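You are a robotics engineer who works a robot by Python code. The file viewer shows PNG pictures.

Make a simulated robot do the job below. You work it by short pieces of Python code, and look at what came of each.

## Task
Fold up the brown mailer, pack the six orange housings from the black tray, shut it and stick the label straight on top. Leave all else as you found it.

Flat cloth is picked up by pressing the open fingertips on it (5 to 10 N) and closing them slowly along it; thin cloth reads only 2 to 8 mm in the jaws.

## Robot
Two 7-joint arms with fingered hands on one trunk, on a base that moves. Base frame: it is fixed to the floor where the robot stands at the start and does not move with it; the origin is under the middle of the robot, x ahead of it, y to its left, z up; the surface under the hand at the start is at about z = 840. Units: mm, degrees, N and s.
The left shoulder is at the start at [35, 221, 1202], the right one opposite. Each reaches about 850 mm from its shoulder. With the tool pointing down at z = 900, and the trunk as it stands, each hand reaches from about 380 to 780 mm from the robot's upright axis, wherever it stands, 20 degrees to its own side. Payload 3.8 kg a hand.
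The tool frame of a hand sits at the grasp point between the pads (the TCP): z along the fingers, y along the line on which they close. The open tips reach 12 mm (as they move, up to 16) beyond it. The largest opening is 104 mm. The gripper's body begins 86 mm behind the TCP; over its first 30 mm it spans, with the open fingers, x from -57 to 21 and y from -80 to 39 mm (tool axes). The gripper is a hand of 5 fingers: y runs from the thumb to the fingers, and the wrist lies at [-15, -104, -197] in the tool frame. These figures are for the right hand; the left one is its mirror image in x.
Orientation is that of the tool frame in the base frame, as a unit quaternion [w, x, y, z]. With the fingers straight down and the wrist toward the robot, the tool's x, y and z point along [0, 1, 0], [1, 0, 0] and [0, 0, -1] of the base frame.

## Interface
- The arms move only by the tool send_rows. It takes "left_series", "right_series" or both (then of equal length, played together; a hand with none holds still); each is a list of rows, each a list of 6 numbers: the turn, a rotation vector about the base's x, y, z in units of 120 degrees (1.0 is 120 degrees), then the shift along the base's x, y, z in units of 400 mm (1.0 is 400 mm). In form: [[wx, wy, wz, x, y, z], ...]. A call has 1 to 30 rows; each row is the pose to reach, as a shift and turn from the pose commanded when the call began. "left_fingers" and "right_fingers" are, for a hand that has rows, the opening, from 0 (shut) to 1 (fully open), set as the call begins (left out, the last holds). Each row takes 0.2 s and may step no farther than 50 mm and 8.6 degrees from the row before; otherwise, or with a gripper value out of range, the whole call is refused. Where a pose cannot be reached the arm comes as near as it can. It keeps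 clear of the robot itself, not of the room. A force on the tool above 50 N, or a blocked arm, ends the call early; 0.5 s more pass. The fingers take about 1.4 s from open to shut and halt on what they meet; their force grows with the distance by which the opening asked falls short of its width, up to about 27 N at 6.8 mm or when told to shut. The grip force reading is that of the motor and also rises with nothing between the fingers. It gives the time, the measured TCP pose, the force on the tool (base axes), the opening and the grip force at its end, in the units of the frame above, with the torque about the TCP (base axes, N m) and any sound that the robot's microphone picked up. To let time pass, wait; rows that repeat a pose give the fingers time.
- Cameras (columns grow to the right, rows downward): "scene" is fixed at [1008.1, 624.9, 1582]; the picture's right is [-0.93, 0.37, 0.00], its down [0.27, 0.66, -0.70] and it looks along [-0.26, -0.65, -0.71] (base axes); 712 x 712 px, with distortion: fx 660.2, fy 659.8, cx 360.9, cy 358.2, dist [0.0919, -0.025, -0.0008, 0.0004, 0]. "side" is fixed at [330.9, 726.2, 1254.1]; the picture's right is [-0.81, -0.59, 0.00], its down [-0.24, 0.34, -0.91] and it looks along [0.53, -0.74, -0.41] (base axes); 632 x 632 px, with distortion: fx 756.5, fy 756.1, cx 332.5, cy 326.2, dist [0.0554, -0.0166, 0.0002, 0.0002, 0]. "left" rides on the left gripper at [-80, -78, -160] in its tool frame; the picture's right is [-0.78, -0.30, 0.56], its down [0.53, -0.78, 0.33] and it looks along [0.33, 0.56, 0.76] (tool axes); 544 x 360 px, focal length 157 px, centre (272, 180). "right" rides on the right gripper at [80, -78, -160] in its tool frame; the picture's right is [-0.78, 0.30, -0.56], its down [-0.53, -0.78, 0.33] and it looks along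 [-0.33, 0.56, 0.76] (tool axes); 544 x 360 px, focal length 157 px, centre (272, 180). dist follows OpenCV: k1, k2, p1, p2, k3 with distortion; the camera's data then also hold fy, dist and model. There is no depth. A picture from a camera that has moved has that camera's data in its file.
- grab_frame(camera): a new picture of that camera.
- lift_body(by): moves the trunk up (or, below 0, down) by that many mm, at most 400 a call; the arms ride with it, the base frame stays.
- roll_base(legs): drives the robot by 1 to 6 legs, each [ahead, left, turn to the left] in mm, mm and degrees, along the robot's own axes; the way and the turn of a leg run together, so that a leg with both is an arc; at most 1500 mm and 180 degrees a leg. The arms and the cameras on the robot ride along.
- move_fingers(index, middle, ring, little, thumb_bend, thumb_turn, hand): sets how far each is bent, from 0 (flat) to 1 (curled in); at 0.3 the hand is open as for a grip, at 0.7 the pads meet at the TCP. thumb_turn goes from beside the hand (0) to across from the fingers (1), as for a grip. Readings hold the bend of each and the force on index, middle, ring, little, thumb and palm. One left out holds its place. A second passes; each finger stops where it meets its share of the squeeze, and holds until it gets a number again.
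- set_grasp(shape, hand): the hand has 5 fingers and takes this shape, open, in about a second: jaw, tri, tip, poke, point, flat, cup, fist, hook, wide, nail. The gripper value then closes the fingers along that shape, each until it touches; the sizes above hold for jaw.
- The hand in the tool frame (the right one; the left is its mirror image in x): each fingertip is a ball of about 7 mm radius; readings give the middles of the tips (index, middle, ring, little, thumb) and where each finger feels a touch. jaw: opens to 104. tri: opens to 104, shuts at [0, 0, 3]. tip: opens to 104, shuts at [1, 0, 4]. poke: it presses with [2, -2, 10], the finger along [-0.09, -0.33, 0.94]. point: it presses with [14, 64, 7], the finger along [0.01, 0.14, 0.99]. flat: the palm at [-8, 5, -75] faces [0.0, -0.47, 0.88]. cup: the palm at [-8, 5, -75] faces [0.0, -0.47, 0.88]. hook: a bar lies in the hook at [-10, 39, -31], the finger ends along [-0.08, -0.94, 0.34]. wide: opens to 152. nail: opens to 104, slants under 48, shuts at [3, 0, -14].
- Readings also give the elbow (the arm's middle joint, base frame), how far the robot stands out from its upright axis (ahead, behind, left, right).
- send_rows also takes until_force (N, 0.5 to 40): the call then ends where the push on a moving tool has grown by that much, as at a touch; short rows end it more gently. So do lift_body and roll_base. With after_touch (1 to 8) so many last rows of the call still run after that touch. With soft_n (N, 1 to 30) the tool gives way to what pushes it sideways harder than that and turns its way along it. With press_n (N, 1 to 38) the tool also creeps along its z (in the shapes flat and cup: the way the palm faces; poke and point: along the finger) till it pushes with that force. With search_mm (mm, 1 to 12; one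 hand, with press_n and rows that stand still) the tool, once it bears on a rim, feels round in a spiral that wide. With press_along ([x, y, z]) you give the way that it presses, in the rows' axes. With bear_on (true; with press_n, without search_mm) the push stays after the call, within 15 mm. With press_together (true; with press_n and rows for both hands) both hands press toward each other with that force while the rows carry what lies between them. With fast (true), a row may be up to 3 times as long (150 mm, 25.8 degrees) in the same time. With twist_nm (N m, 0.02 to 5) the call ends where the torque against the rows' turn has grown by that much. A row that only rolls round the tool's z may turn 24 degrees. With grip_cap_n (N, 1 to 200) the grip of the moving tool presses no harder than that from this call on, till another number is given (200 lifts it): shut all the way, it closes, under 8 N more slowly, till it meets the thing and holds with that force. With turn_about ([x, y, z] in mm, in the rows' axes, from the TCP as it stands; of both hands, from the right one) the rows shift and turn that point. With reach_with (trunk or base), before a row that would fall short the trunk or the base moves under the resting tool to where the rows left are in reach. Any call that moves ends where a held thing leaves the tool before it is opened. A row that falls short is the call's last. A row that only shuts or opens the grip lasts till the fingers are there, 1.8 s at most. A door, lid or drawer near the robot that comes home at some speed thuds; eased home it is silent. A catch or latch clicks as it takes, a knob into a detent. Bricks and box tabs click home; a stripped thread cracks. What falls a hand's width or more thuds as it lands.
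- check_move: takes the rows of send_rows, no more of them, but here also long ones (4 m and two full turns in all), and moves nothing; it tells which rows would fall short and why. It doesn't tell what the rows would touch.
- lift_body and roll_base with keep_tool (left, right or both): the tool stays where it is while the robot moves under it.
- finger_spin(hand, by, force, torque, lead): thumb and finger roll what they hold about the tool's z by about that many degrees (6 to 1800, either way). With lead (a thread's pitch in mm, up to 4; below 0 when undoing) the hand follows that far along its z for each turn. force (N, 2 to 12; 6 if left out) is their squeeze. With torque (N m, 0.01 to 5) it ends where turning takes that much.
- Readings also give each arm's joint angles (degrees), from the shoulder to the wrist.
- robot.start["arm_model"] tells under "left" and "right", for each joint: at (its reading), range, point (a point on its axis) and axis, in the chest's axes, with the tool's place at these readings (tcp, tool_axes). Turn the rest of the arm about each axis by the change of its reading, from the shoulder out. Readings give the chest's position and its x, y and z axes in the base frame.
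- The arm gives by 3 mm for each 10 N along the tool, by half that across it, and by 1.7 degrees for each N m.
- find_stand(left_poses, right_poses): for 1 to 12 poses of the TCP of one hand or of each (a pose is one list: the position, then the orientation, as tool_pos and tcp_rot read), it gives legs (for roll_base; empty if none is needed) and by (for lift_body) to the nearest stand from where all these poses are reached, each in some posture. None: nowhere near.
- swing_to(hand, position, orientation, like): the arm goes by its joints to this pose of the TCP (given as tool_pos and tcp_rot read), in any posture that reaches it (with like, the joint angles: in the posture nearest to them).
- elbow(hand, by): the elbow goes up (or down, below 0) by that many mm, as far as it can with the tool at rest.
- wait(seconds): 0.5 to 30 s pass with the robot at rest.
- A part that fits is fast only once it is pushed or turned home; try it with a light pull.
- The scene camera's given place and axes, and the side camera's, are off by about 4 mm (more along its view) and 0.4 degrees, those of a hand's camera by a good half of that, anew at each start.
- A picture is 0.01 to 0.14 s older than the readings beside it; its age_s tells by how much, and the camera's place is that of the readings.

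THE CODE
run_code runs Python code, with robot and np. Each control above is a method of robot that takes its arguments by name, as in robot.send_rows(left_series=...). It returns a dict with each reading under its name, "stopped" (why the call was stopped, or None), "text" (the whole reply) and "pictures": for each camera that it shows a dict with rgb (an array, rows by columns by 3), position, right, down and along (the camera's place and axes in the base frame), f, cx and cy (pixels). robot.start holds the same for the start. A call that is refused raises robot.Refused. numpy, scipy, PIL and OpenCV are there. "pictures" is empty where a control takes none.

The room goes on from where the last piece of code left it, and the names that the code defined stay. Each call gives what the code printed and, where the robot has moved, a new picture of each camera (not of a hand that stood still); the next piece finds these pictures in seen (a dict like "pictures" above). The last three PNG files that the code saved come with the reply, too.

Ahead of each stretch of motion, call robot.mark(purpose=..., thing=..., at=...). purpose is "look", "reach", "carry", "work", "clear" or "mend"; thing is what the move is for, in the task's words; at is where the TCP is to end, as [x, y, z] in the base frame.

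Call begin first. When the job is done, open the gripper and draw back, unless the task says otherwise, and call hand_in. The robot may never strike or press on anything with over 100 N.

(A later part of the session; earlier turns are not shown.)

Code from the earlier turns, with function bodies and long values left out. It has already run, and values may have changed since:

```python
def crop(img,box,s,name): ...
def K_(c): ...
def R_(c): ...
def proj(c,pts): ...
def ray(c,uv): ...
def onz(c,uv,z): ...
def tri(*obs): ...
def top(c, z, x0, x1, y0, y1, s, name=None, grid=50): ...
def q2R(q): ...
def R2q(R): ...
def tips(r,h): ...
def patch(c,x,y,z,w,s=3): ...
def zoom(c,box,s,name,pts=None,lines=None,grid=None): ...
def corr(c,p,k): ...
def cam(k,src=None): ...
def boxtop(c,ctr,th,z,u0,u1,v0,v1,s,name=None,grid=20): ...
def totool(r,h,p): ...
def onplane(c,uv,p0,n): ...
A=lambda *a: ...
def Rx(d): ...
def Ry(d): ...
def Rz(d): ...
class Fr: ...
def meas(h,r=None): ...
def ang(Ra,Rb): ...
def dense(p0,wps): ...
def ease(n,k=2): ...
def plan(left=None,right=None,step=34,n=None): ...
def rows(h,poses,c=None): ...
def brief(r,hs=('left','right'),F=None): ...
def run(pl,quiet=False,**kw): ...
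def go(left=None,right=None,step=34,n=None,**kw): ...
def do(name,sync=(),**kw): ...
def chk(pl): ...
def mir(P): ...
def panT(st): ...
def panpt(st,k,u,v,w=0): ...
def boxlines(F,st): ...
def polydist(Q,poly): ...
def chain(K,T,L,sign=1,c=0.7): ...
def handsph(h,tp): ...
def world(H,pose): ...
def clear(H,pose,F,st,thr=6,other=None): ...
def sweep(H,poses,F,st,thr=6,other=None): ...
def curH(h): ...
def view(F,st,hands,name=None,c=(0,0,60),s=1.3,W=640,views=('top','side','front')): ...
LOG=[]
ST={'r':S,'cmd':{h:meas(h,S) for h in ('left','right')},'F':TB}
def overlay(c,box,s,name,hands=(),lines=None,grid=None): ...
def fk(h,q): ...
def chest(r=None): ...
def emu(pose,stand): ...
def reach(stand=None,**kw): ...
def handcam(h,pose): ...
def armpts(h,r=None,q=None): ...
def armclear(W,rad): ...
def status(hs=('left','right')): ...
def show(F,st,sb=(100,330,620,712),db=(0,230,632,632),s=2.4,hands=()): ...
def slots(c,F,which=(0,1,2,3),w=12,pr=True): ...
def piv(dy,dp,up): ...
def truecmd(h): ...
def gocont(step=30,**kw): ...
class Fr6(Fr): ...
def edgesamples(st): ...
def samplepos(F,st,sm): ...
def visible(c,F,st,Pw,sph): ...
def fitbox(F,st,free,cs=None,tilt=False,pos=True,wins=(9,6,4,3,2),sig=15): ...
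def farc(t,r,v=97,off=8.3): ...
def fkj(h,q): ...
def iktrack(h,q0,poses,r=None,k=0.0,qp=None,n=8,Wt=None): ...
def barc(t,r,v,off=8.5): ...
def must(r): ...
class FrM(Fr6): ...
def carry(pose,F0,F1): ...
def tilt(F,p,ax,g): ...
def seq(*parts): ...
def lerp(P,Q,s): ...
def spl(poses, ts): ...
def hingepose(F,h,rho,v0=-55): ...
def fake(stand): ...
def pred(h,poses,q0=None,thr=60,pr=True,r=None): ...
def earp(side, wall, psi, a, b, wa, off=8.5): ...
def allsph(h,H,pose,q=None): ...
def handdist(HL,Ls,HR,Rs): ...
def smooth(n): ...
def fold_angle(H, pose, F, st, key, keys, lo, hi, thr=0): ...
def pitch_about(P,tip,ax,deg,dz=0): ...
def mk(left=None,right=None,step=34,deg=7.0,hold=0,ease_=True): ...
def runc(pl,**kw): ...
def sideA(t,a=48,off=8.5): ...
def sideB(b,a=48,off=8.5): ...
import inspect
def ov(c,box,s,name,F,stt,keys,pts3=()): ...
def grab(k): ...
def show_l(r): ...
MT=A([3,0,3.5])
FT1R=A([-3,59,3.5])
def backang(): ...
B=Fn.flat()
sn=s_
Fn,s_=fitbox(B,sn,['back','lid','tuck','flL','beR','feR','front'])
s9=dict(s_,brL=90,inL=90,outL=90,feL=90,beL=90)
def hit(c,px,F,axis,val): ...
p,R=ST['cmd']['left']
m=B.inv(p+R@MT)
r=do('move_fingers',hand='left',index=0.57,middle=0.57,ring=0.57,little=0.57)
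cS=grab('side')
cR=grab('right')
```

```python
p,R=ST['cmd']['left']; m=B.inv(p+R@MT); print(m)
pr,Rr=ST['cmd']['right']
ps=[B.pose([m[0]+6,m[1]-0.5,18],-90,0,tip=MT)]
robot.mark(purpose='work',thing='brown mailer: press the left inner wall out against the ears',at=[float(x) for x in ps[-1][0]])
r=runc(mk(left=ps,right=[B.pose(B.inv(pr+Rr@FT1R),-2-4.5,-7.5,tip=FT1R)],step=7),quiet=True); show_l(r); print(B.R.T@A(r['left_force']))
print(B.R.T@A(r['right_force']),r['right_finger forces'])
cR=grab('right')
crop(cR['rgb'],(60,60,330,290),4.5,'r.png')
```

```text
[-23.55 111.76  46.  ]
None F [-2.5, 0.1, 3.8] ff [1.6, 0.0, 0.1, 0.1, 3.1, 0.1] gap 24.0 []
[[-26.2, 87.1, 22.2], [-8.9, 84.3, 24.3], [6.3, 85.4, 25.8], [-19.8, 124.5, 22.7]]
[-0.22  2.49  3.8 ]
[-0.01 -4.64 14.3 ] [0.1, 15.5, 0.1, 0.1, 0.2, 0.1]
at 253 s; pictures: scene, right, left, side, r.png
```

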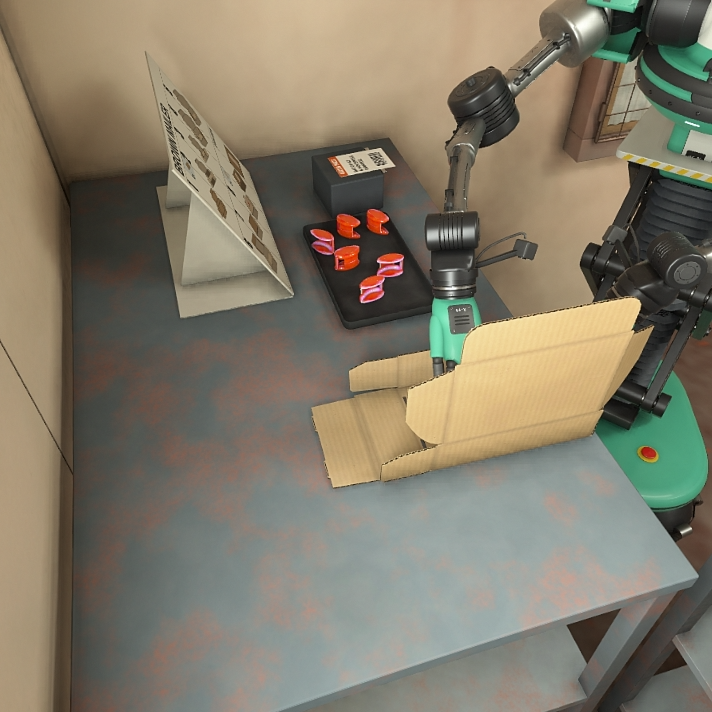

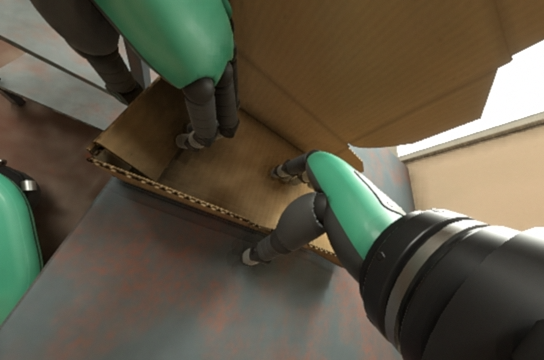

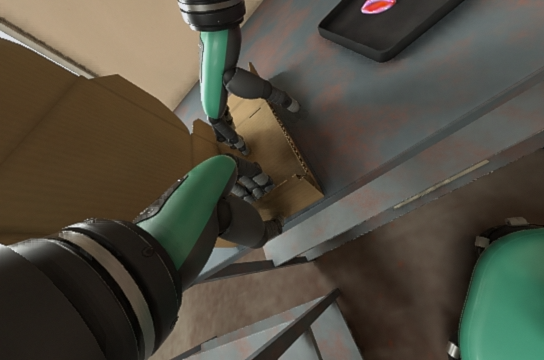

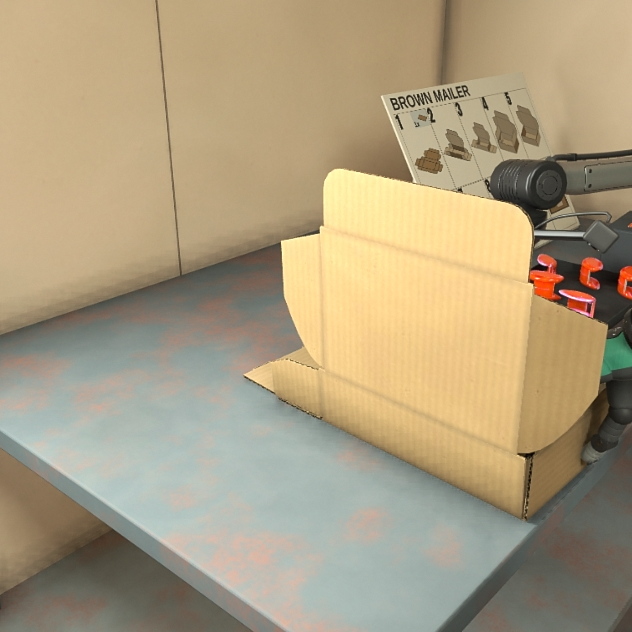

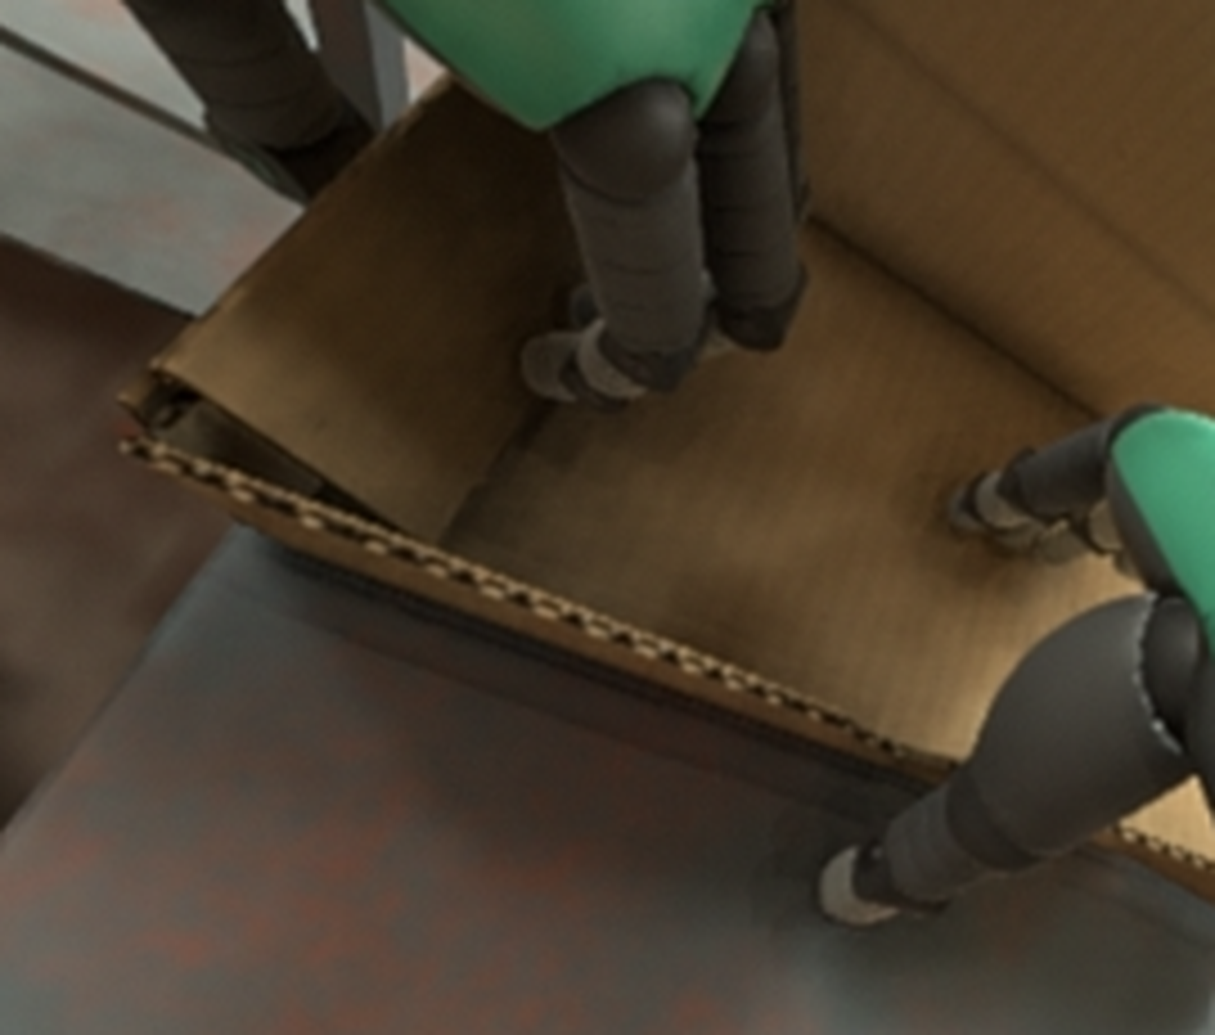

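```python
p,R=ST['cmd']['left']; m=B.inv(p+R@MT); print(m)
ps=[B.pose([m[0],115,21],-90,0,tip=MT)]
r=runc(mk(left=ps,step=2,hold=4),left_fingers=0.0,quiet=True); show_l(r); print(B.R.T@A(r['left_force']))
print([l for l in r['text'].split('\n') if not l.startswith(('left_','right_'))])
cR=grab('right')
crop(cR['rgb'],(60,60,330,290),4.5,'r.png')
```

```text
[-17.55 111.26  18.  ]
None F [-4.1, 1.4, -0.5] ff [9.2, 4.3, 1.3, 0.0, 20.9, 0.0] gap 22.1 []
[[-26.7, 97.3, 19.0], [-11.6, 96.8, 19.5], [5.5, 97.1, 23.6], [-22.1, 123.1, 22.0]]
[ 0.87  4.24 -0.5 ]
['clock: 254.6', "left joints allow a turn about the tool's z of: [70.0, -120.0]", 'trunk travel left (down, up): [-275.0, 181.0]', 'robot x, y, heading: [16.0, -177.5, 33.2]', 'stands out: [727.0, 377.0, 395.0, 394.0]', 'chest position: [9.6, -180.6, 1203.6]', 'chest axes: [[0.8336, 0.5457, -0.0857], [-0.5477, 0.8367, -0.0002], [0.0715, 0.0471, 0.9963]]', 'stops so far: 2']
at 255 s; pictures: scene, left, side, r.png
```

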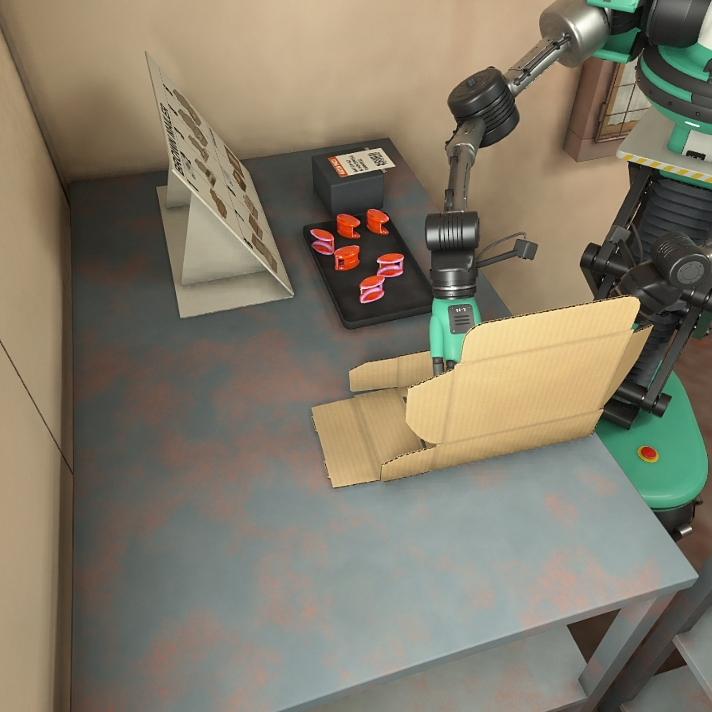

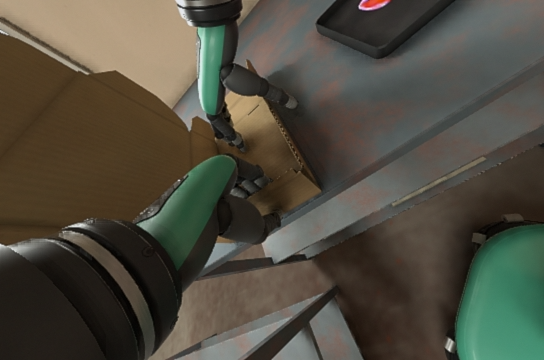

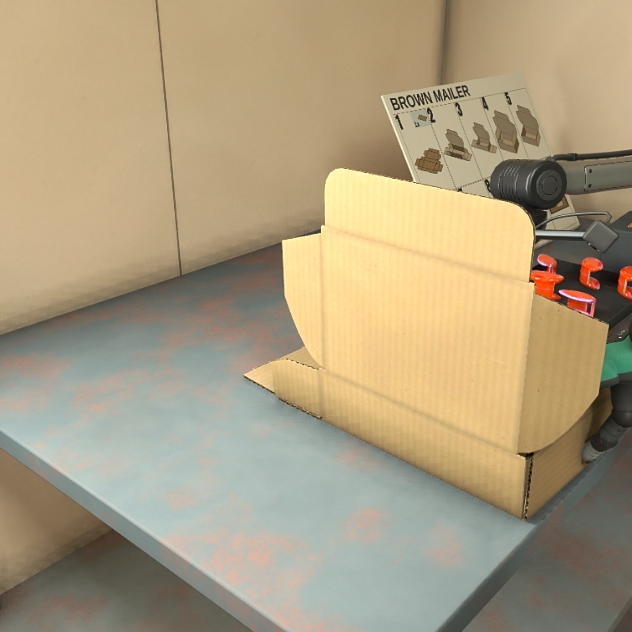

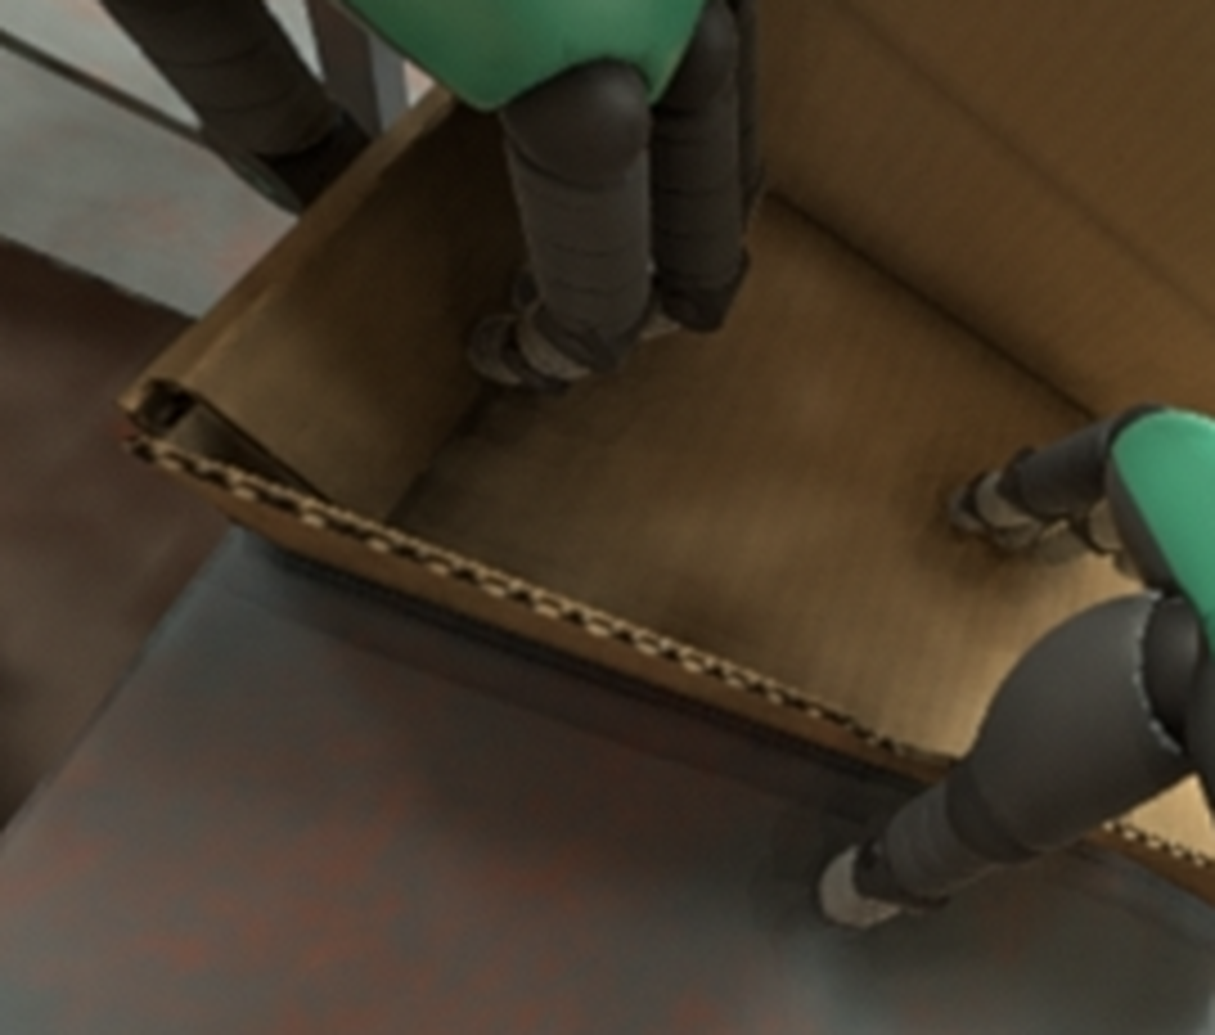

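```python
p,R=ST['cmd']['left']; m=B.inv(p+R@MT); print(m)
ps=[B.pose([m[0],118,22],-90,7,tip=MT)]
r=runc(mk(left=ps,step=2,deg=2,hold=2),quiet=True); show_l(r); print(B.R.T@A(r['left_force']))
def other(r): print([l for l in r['text'].split('\n') if not l.startswith(('left','right','trunk','robot x','stands','chest','stops so'))])
other(r)
cR=grab('right')
crop(cR['rgb'],(60,60,330,290),4.5,'r.png')
```

```text
[-17.55 115.    21.  ]
None F [-1.3, 0.5, -0.4] ff [9.8, 4.5, 1.3, 0.2, 19.1, 0.1] gap 20.4 []
[[-26.5, 99.0, 22.9], [-10.3, 98.5, 23.7], [5.8, 98.1, 27.8], [-21.9, 123.5, 23.9]]
[ 0.33  1.35 -0.4 ]
['clock: 258.0']
at 258 s; pictures: scene, left, side, r.png
```

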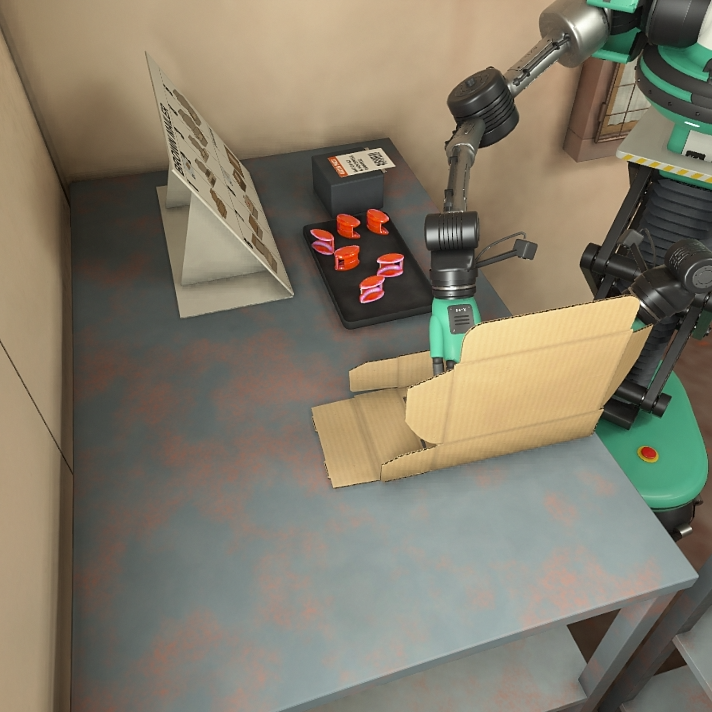

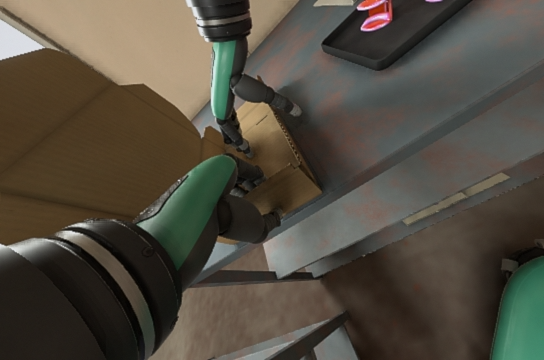

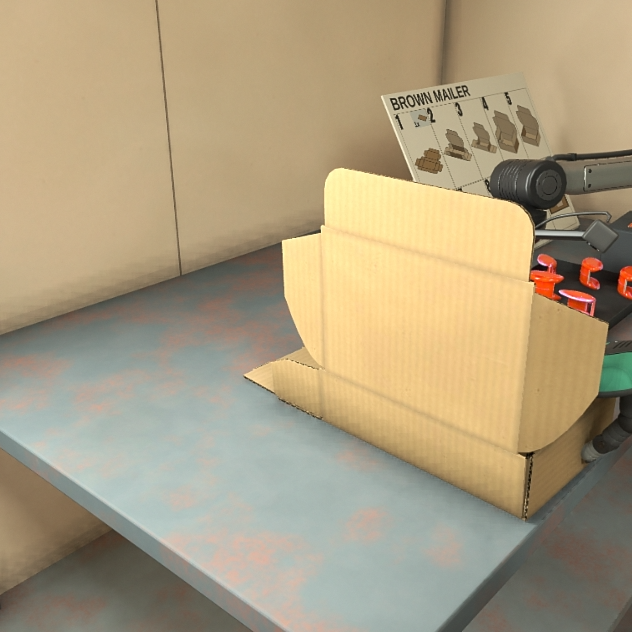

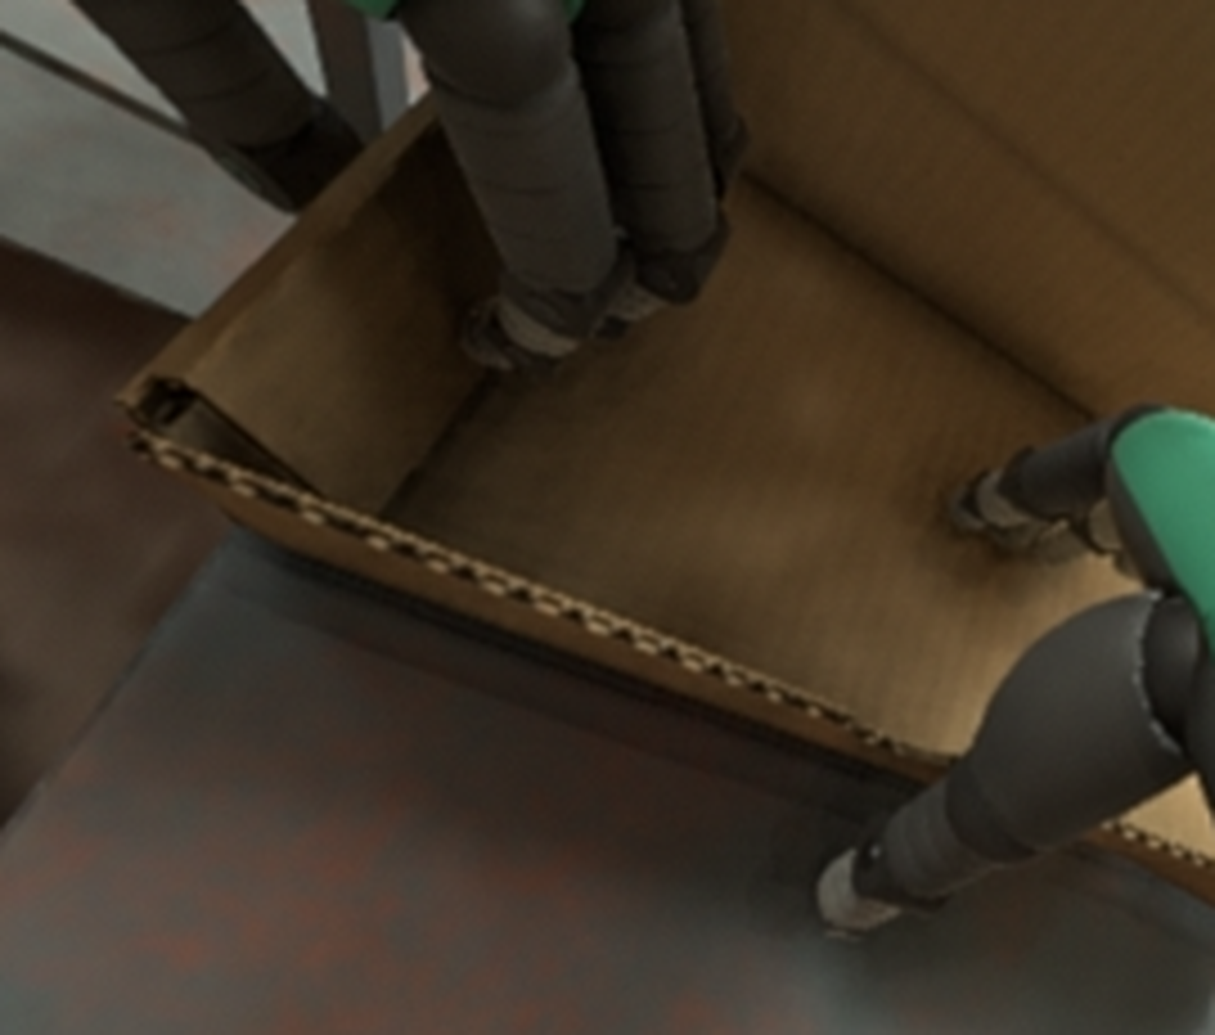

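```python
Fn,s_=fitbox(B,dict(sn,back=83,front=84),['back','lid','tuck','flL','beR','feR','front'])
print(B.inv(Fn.o),Fn.th-B.th)
im=cR['rgb'].astype(float); im=np.clip((im/255)**0.6*330,0,255).astype(np.uint8)
c2=dict(cR,rgb=im)
slot=[Fn.p([u,v,1.7]) for u in (-55,-26) for v in (109.3,114)]
ov(c2,(80,100,200,200),11,'r.png',Fn,dict(s_,brL=90,inL=90,outL=90),['front'],pts3=slot)
cL=grab('left'); im=cL['rgb'].astype(float); im=np.clip((im/255)**0.6*330,0,255).astype(np.uint8)
crop(im,(220,130,340,250),10,'s.png')
print(ST['r']['left_touch'],ST['r']['left_finger_force'],ST['r']['left_bend'])
```

```text
Fr6([606.4, 122.6, 842.0, 82.8, 0.0, 0.0]) {'back': 83.3, 'lid': 5.4, 'tuck': -0.1, 'flL': 25.9, 'beR': -2.5, 'feR': -5.4, 'front': 86.6} med 0.08 n 387
[0.16 0.23 0.  ] 0.05563801569634563
[[-4.9, 15.2, 3.4], [11.4, 16.1, 3.4], [26.9, 14.8, -0.9], None, [-0.3, -1.2, 0.8]] 27.0 [0.61, 0.6, 0.6, 0.61, 0.77, 1.0]
at 261 s; pictures: r.png, s.png
```

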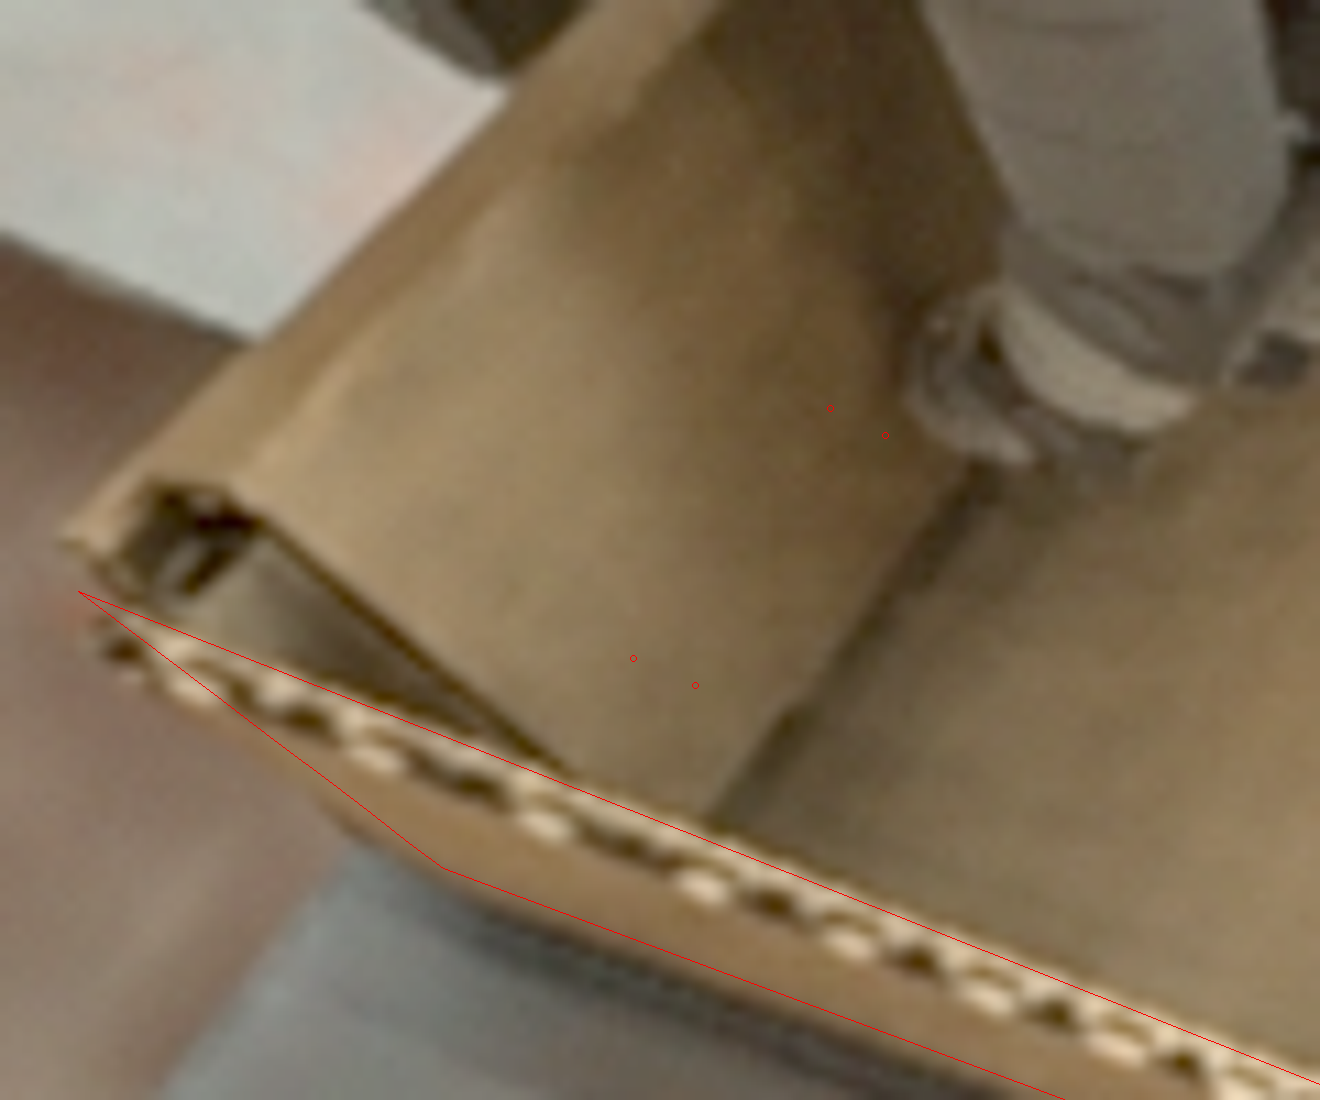

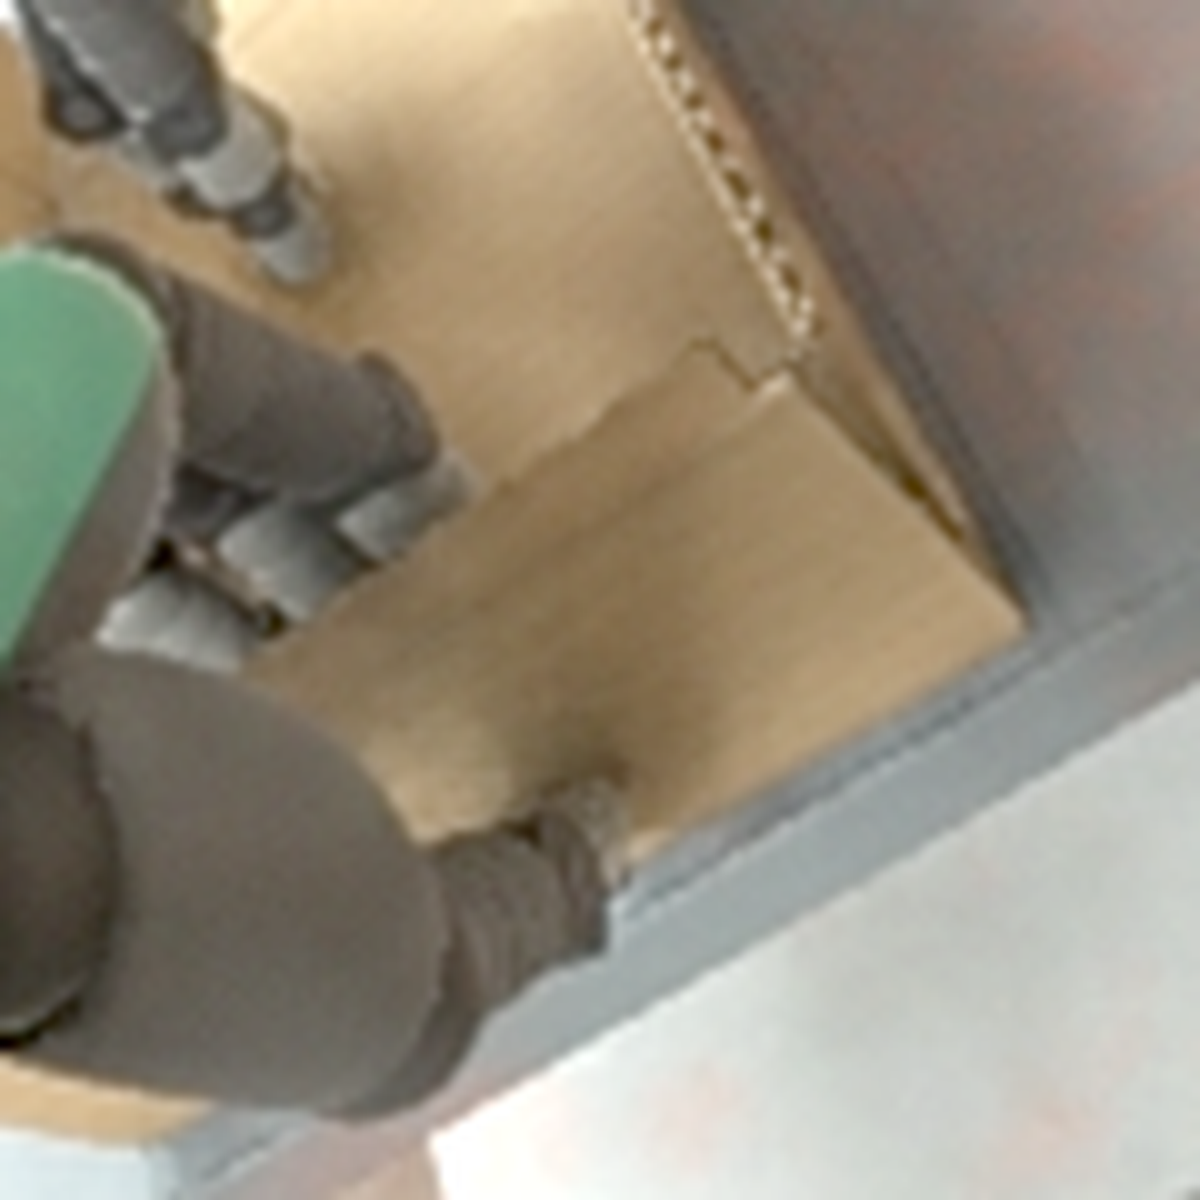

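```python
p,R=ST['cmd']['left']; m=B.inv(p+R@MT); print(m)
pr,Rr=ST['cmd']['right']
ps=[B.pose([m[0],126,22],-90,10,tip=MT)]
r=runc(mk(left=ps,right=[(pr+A([0,0,-5]),Rr)],step=2.5,deg=2,hold=1),quiet=True); show_l(r); print(B.R.T@A(r['left_force']),B.R.T@A(r['right_force']))
other(r); print(r['left_touch'])
def bright(c): return np.clip((c['rgb']/255.)**0.6*330,0,255).astype(np.uint8)
cR=grab('right')
crop(bright(cR),(70,90,200,200),10,'r.png')
```

```text
[-17.55 118.    22.  ]
None F [4.4, 0.5, -3.3] ff [12.0, 5.4, 2.1, 2.6, 17.3, 0.1] gap 14.7 []
[[-27.6, 108.1, 23.8], [-9.8, 106.7, 23.1], [6.5, 107.0, 28.7], [-22.2, 127.4, 24.1]]
[ 1.05 -4.3  -3.3 ] [-3.97  0.3  25.1 ]
['clock: 265.0']
[[-6.0, 13.9, 3.6], [10.8, 14.7, 3.2], [27.4, 14.3, -1.0], [41.7, 16.2, -12.5], [-0.1, 3.0, 1.4]]
at 265 s; pictures: scene, left, side, r.png
```

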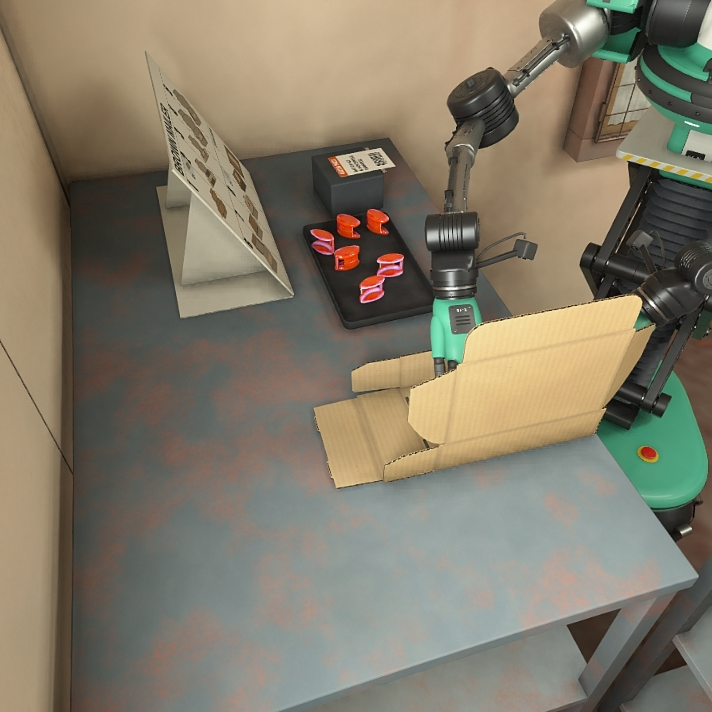

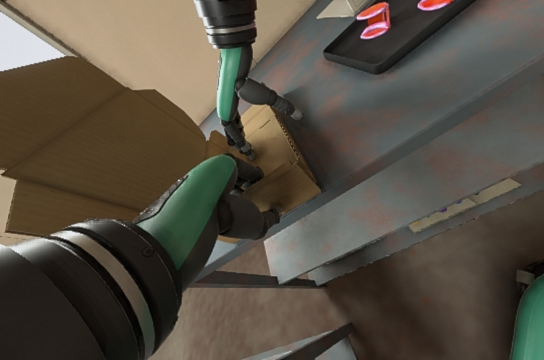

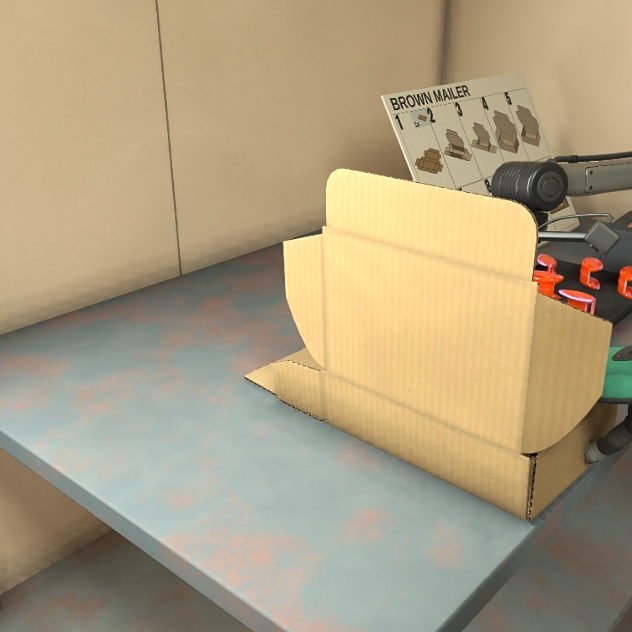

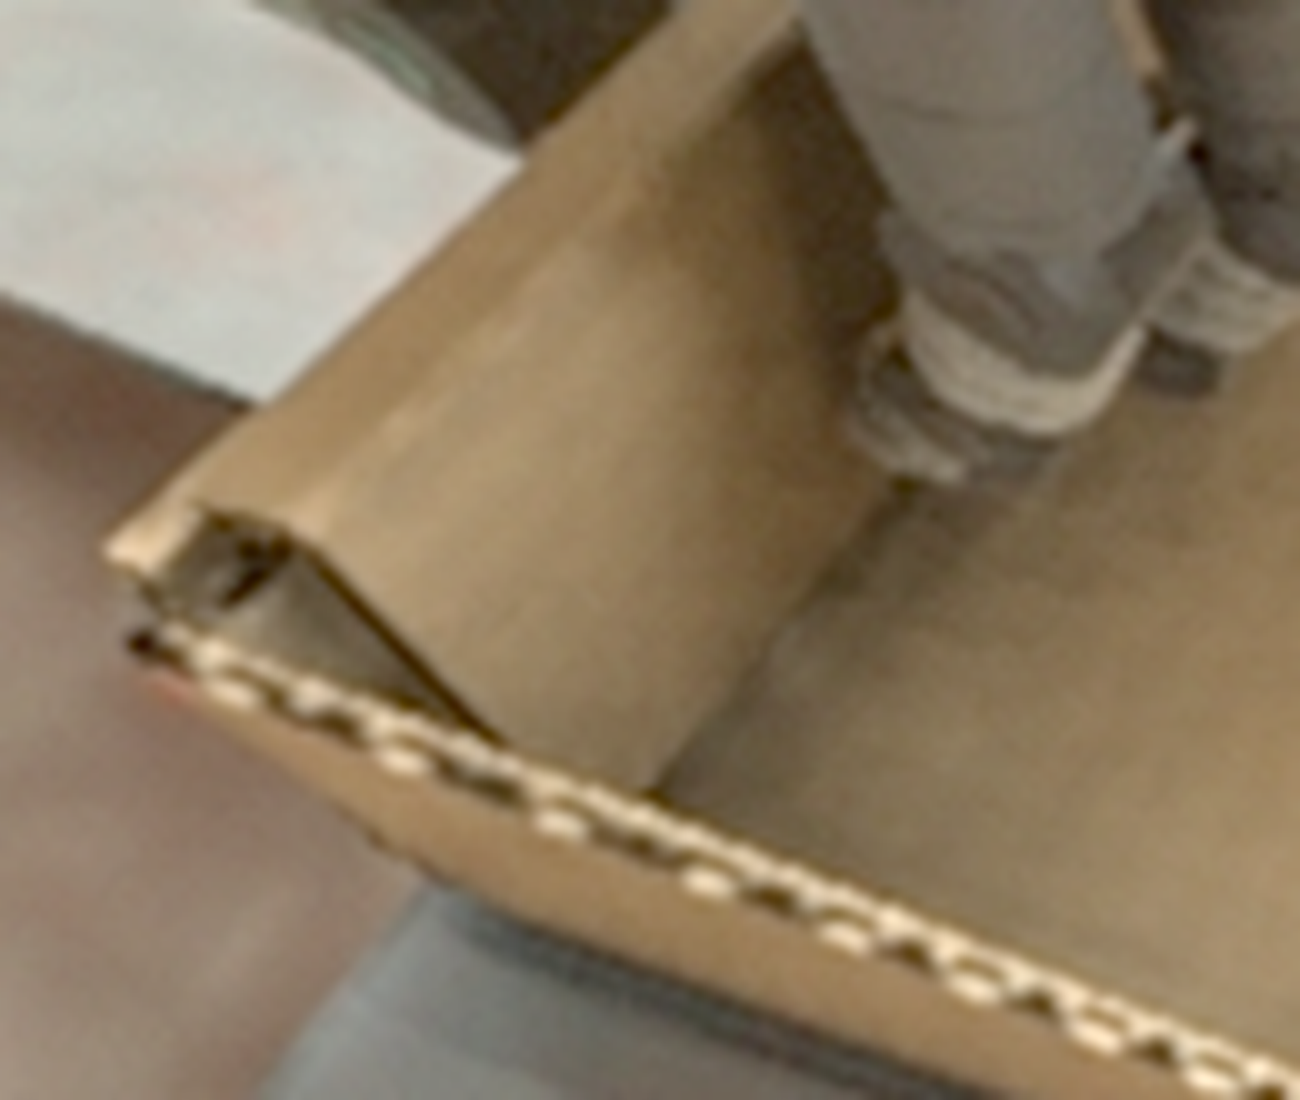

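```python
print(r['text'])
import re
for L in LOG:
    rr=L if isinstance(L,dict) else L[-1]
    ks=[k for k in rr if re.search('sound|hear|mic',k)]
    if ks: print(rr['clock'],[(k,rr[k]) for k in ks])
crop(bright(cR),(120,115,180,180),18,'r.png')
```

```text
clock: 265.0
left_tool_pos: [479.0, 117.8, 866.3]
left_tcp_rot: [0.063, 0.75, 0.656, 0.055]
left_force: [4.4, 0.5, -3.3]
left_wrist_torque: [-0.02, 0.19, -0.18]
left_finger_gap: 14.7
left_finger_force: 26.9
left_shape: jaw
left_bend: [0.62, 0.61, 0.61, 0.62, 0.74, 1.0]
left_finger forces: [12.0, 5.4, 2.1, 2.6, 17.3, 0.1]
left_fingertips: [[-6.7, 17.6, 3.5], [11.1, 18.7, 4.4], [27.4, 19.3, -1.2], [41.4, 20.4, -12.7], [-1.5, -1.4, 0.0]]
left_touch: [[-6.0, 13.9, 3.6], [10.8, 14.7, 3.2], [27.4, 14.3, -1.0], [41.7, 16.2, -12.5], [-0.1, 3.0, 1.4]]
left_joint angles: [60.4, 32.3, -72.2, 93.7, 45.0, -45.4, 22.8]
left_elbow: [36.0, 261.3, 1057.2]
right_tool_pos: [625.6, 69.5, 859.7]
right_tcp_rot: [-0.002, 0.119, 0.992, -0.036]
right_force: [-0.8, -3.9, 25.1]
right_wrist_torque: [1.32, -0.49, -0.09]
right_finger_gap: 95.8
right_finger_force: 0.0
right_shape: jaw
right_bend: [0.31, 0.31, 0.3, 0.3, 0.35, 0.97]
right_finger forces: [0.0, 24.4, 0.1, 0.1, 0.1, 0.1]
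right_fingertips: [[6.3, 57.4, 3.8], [-9.6, 58.1, 4.0], [-27.1, 59.8, 0.6], [-42.4, 57.4, -19.2], [0.3, -59.0, 0.7]]
right_touch: [-, [-7.7, 60.0, 10.8], -, -, -]
right_joint angles: [65.8, 24.2, -58.5, 57.2, 68.8, -58.8, -20.6]
right_elbow: [426.7, -285.4, 1079.1]
left joints allow a turn about the tool's z of: [110.0, -160.0]
right joints allow a turn about the tool's z of: [100.0, -20.0]
trunk travel left (down, up): [-275.0, 181.0]
robot x, y, heading: [16.1, -177.6, 33.2]
stands out: [727.0, 377.0, 427.0, 396.0]
chest position: [11.8, -180.1, 1204.2]
chest axes: [[0.8337, 0.5456, -0.0857], [-0.5475, 0.8368, 0.0003], [0.0719, 0.0467, 0.9963]]
stops so far: 2
at 265 s; pictures: r.png
```

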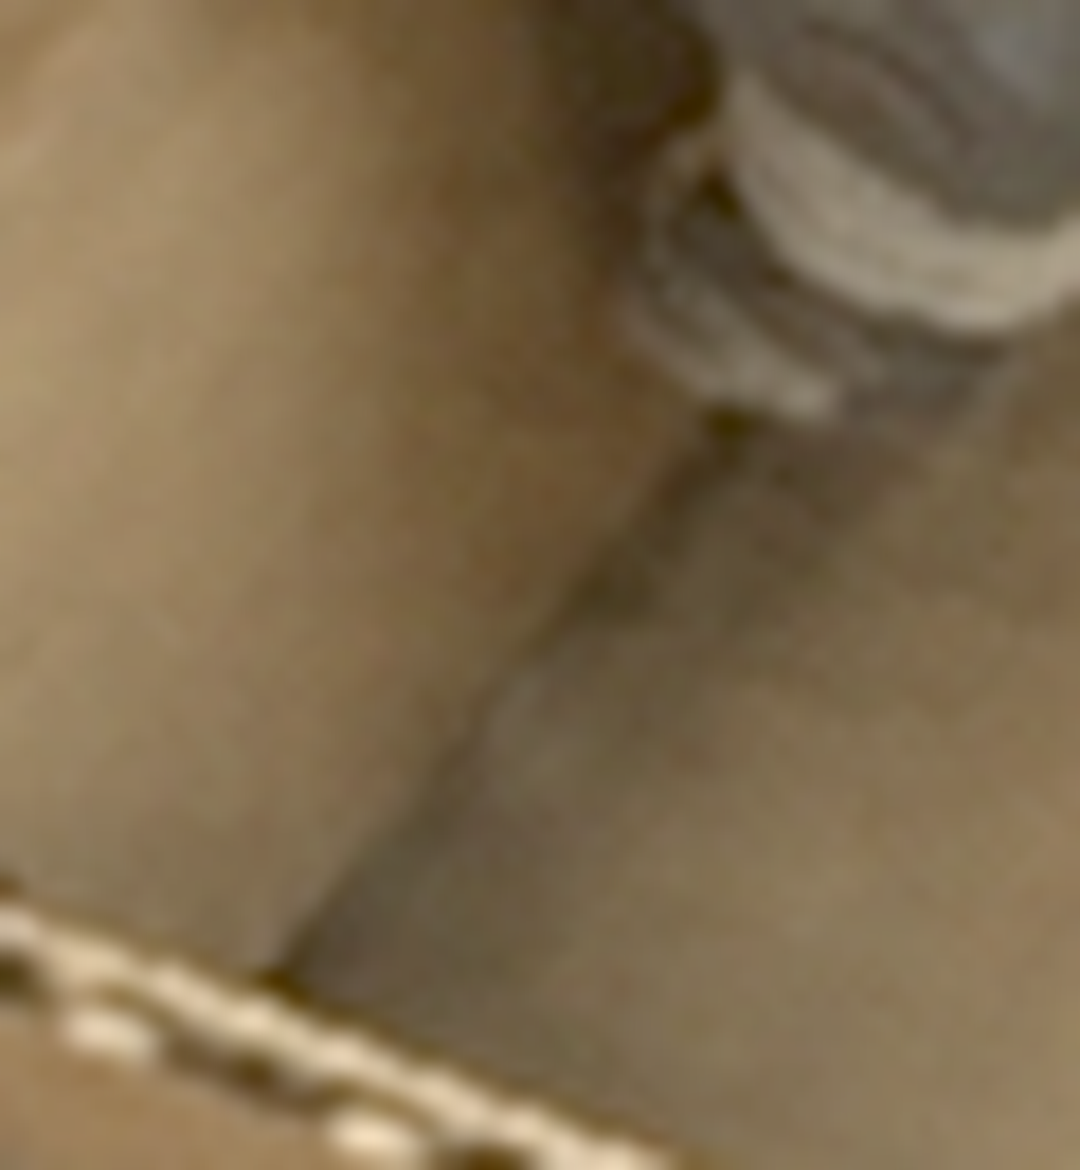

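```python
p,R=ST['cmd']['left']; m=B.inv(p+R@MT); print(m)
ps=[B.pose([m[0],126,13],-90,-2,tip=MT)]
robot.mark(purpose='work',thing='brown mailer: press the left tabs home',at=[float(x) for x in ps[-1][0]])
r=runc(mk(left=ps,step=3,deg=3,hold=1),quiet=True); show_l(r); print(B.R.T@A(r['left_force']),B.R.T@A(r['right_force']))
other(r); print(r['left_touch'])
cR=grab('right')
crop(bright(cR),(70,90,200,200),10,'r.png')
```

```text
[-17.55 126.    22.  ]
None F [0.9, 4.3, 4.4] ff [11.9, 5.3, 1.3, 0.4, 18.2, 0.0] gap 14.6 []
[[-27.0, 109.4, 19.7], [-10.4, 109.6, 19.4], [5.3, 109.3, 23.0], [-21.4, 127.7, 21.4]]
[ 4.38 -0.35  4.4 ] [-6.42  2.1  22.8 ]
['clock: 266.9']
[[-5.2, 12.5, 3.5], [10.7, 11.7, 3.0], [27.1, 12.5, -0.7], None, [0.2, 2.7, 0.1]]
at 267 s; pictures: scene, left, side, r.png
```

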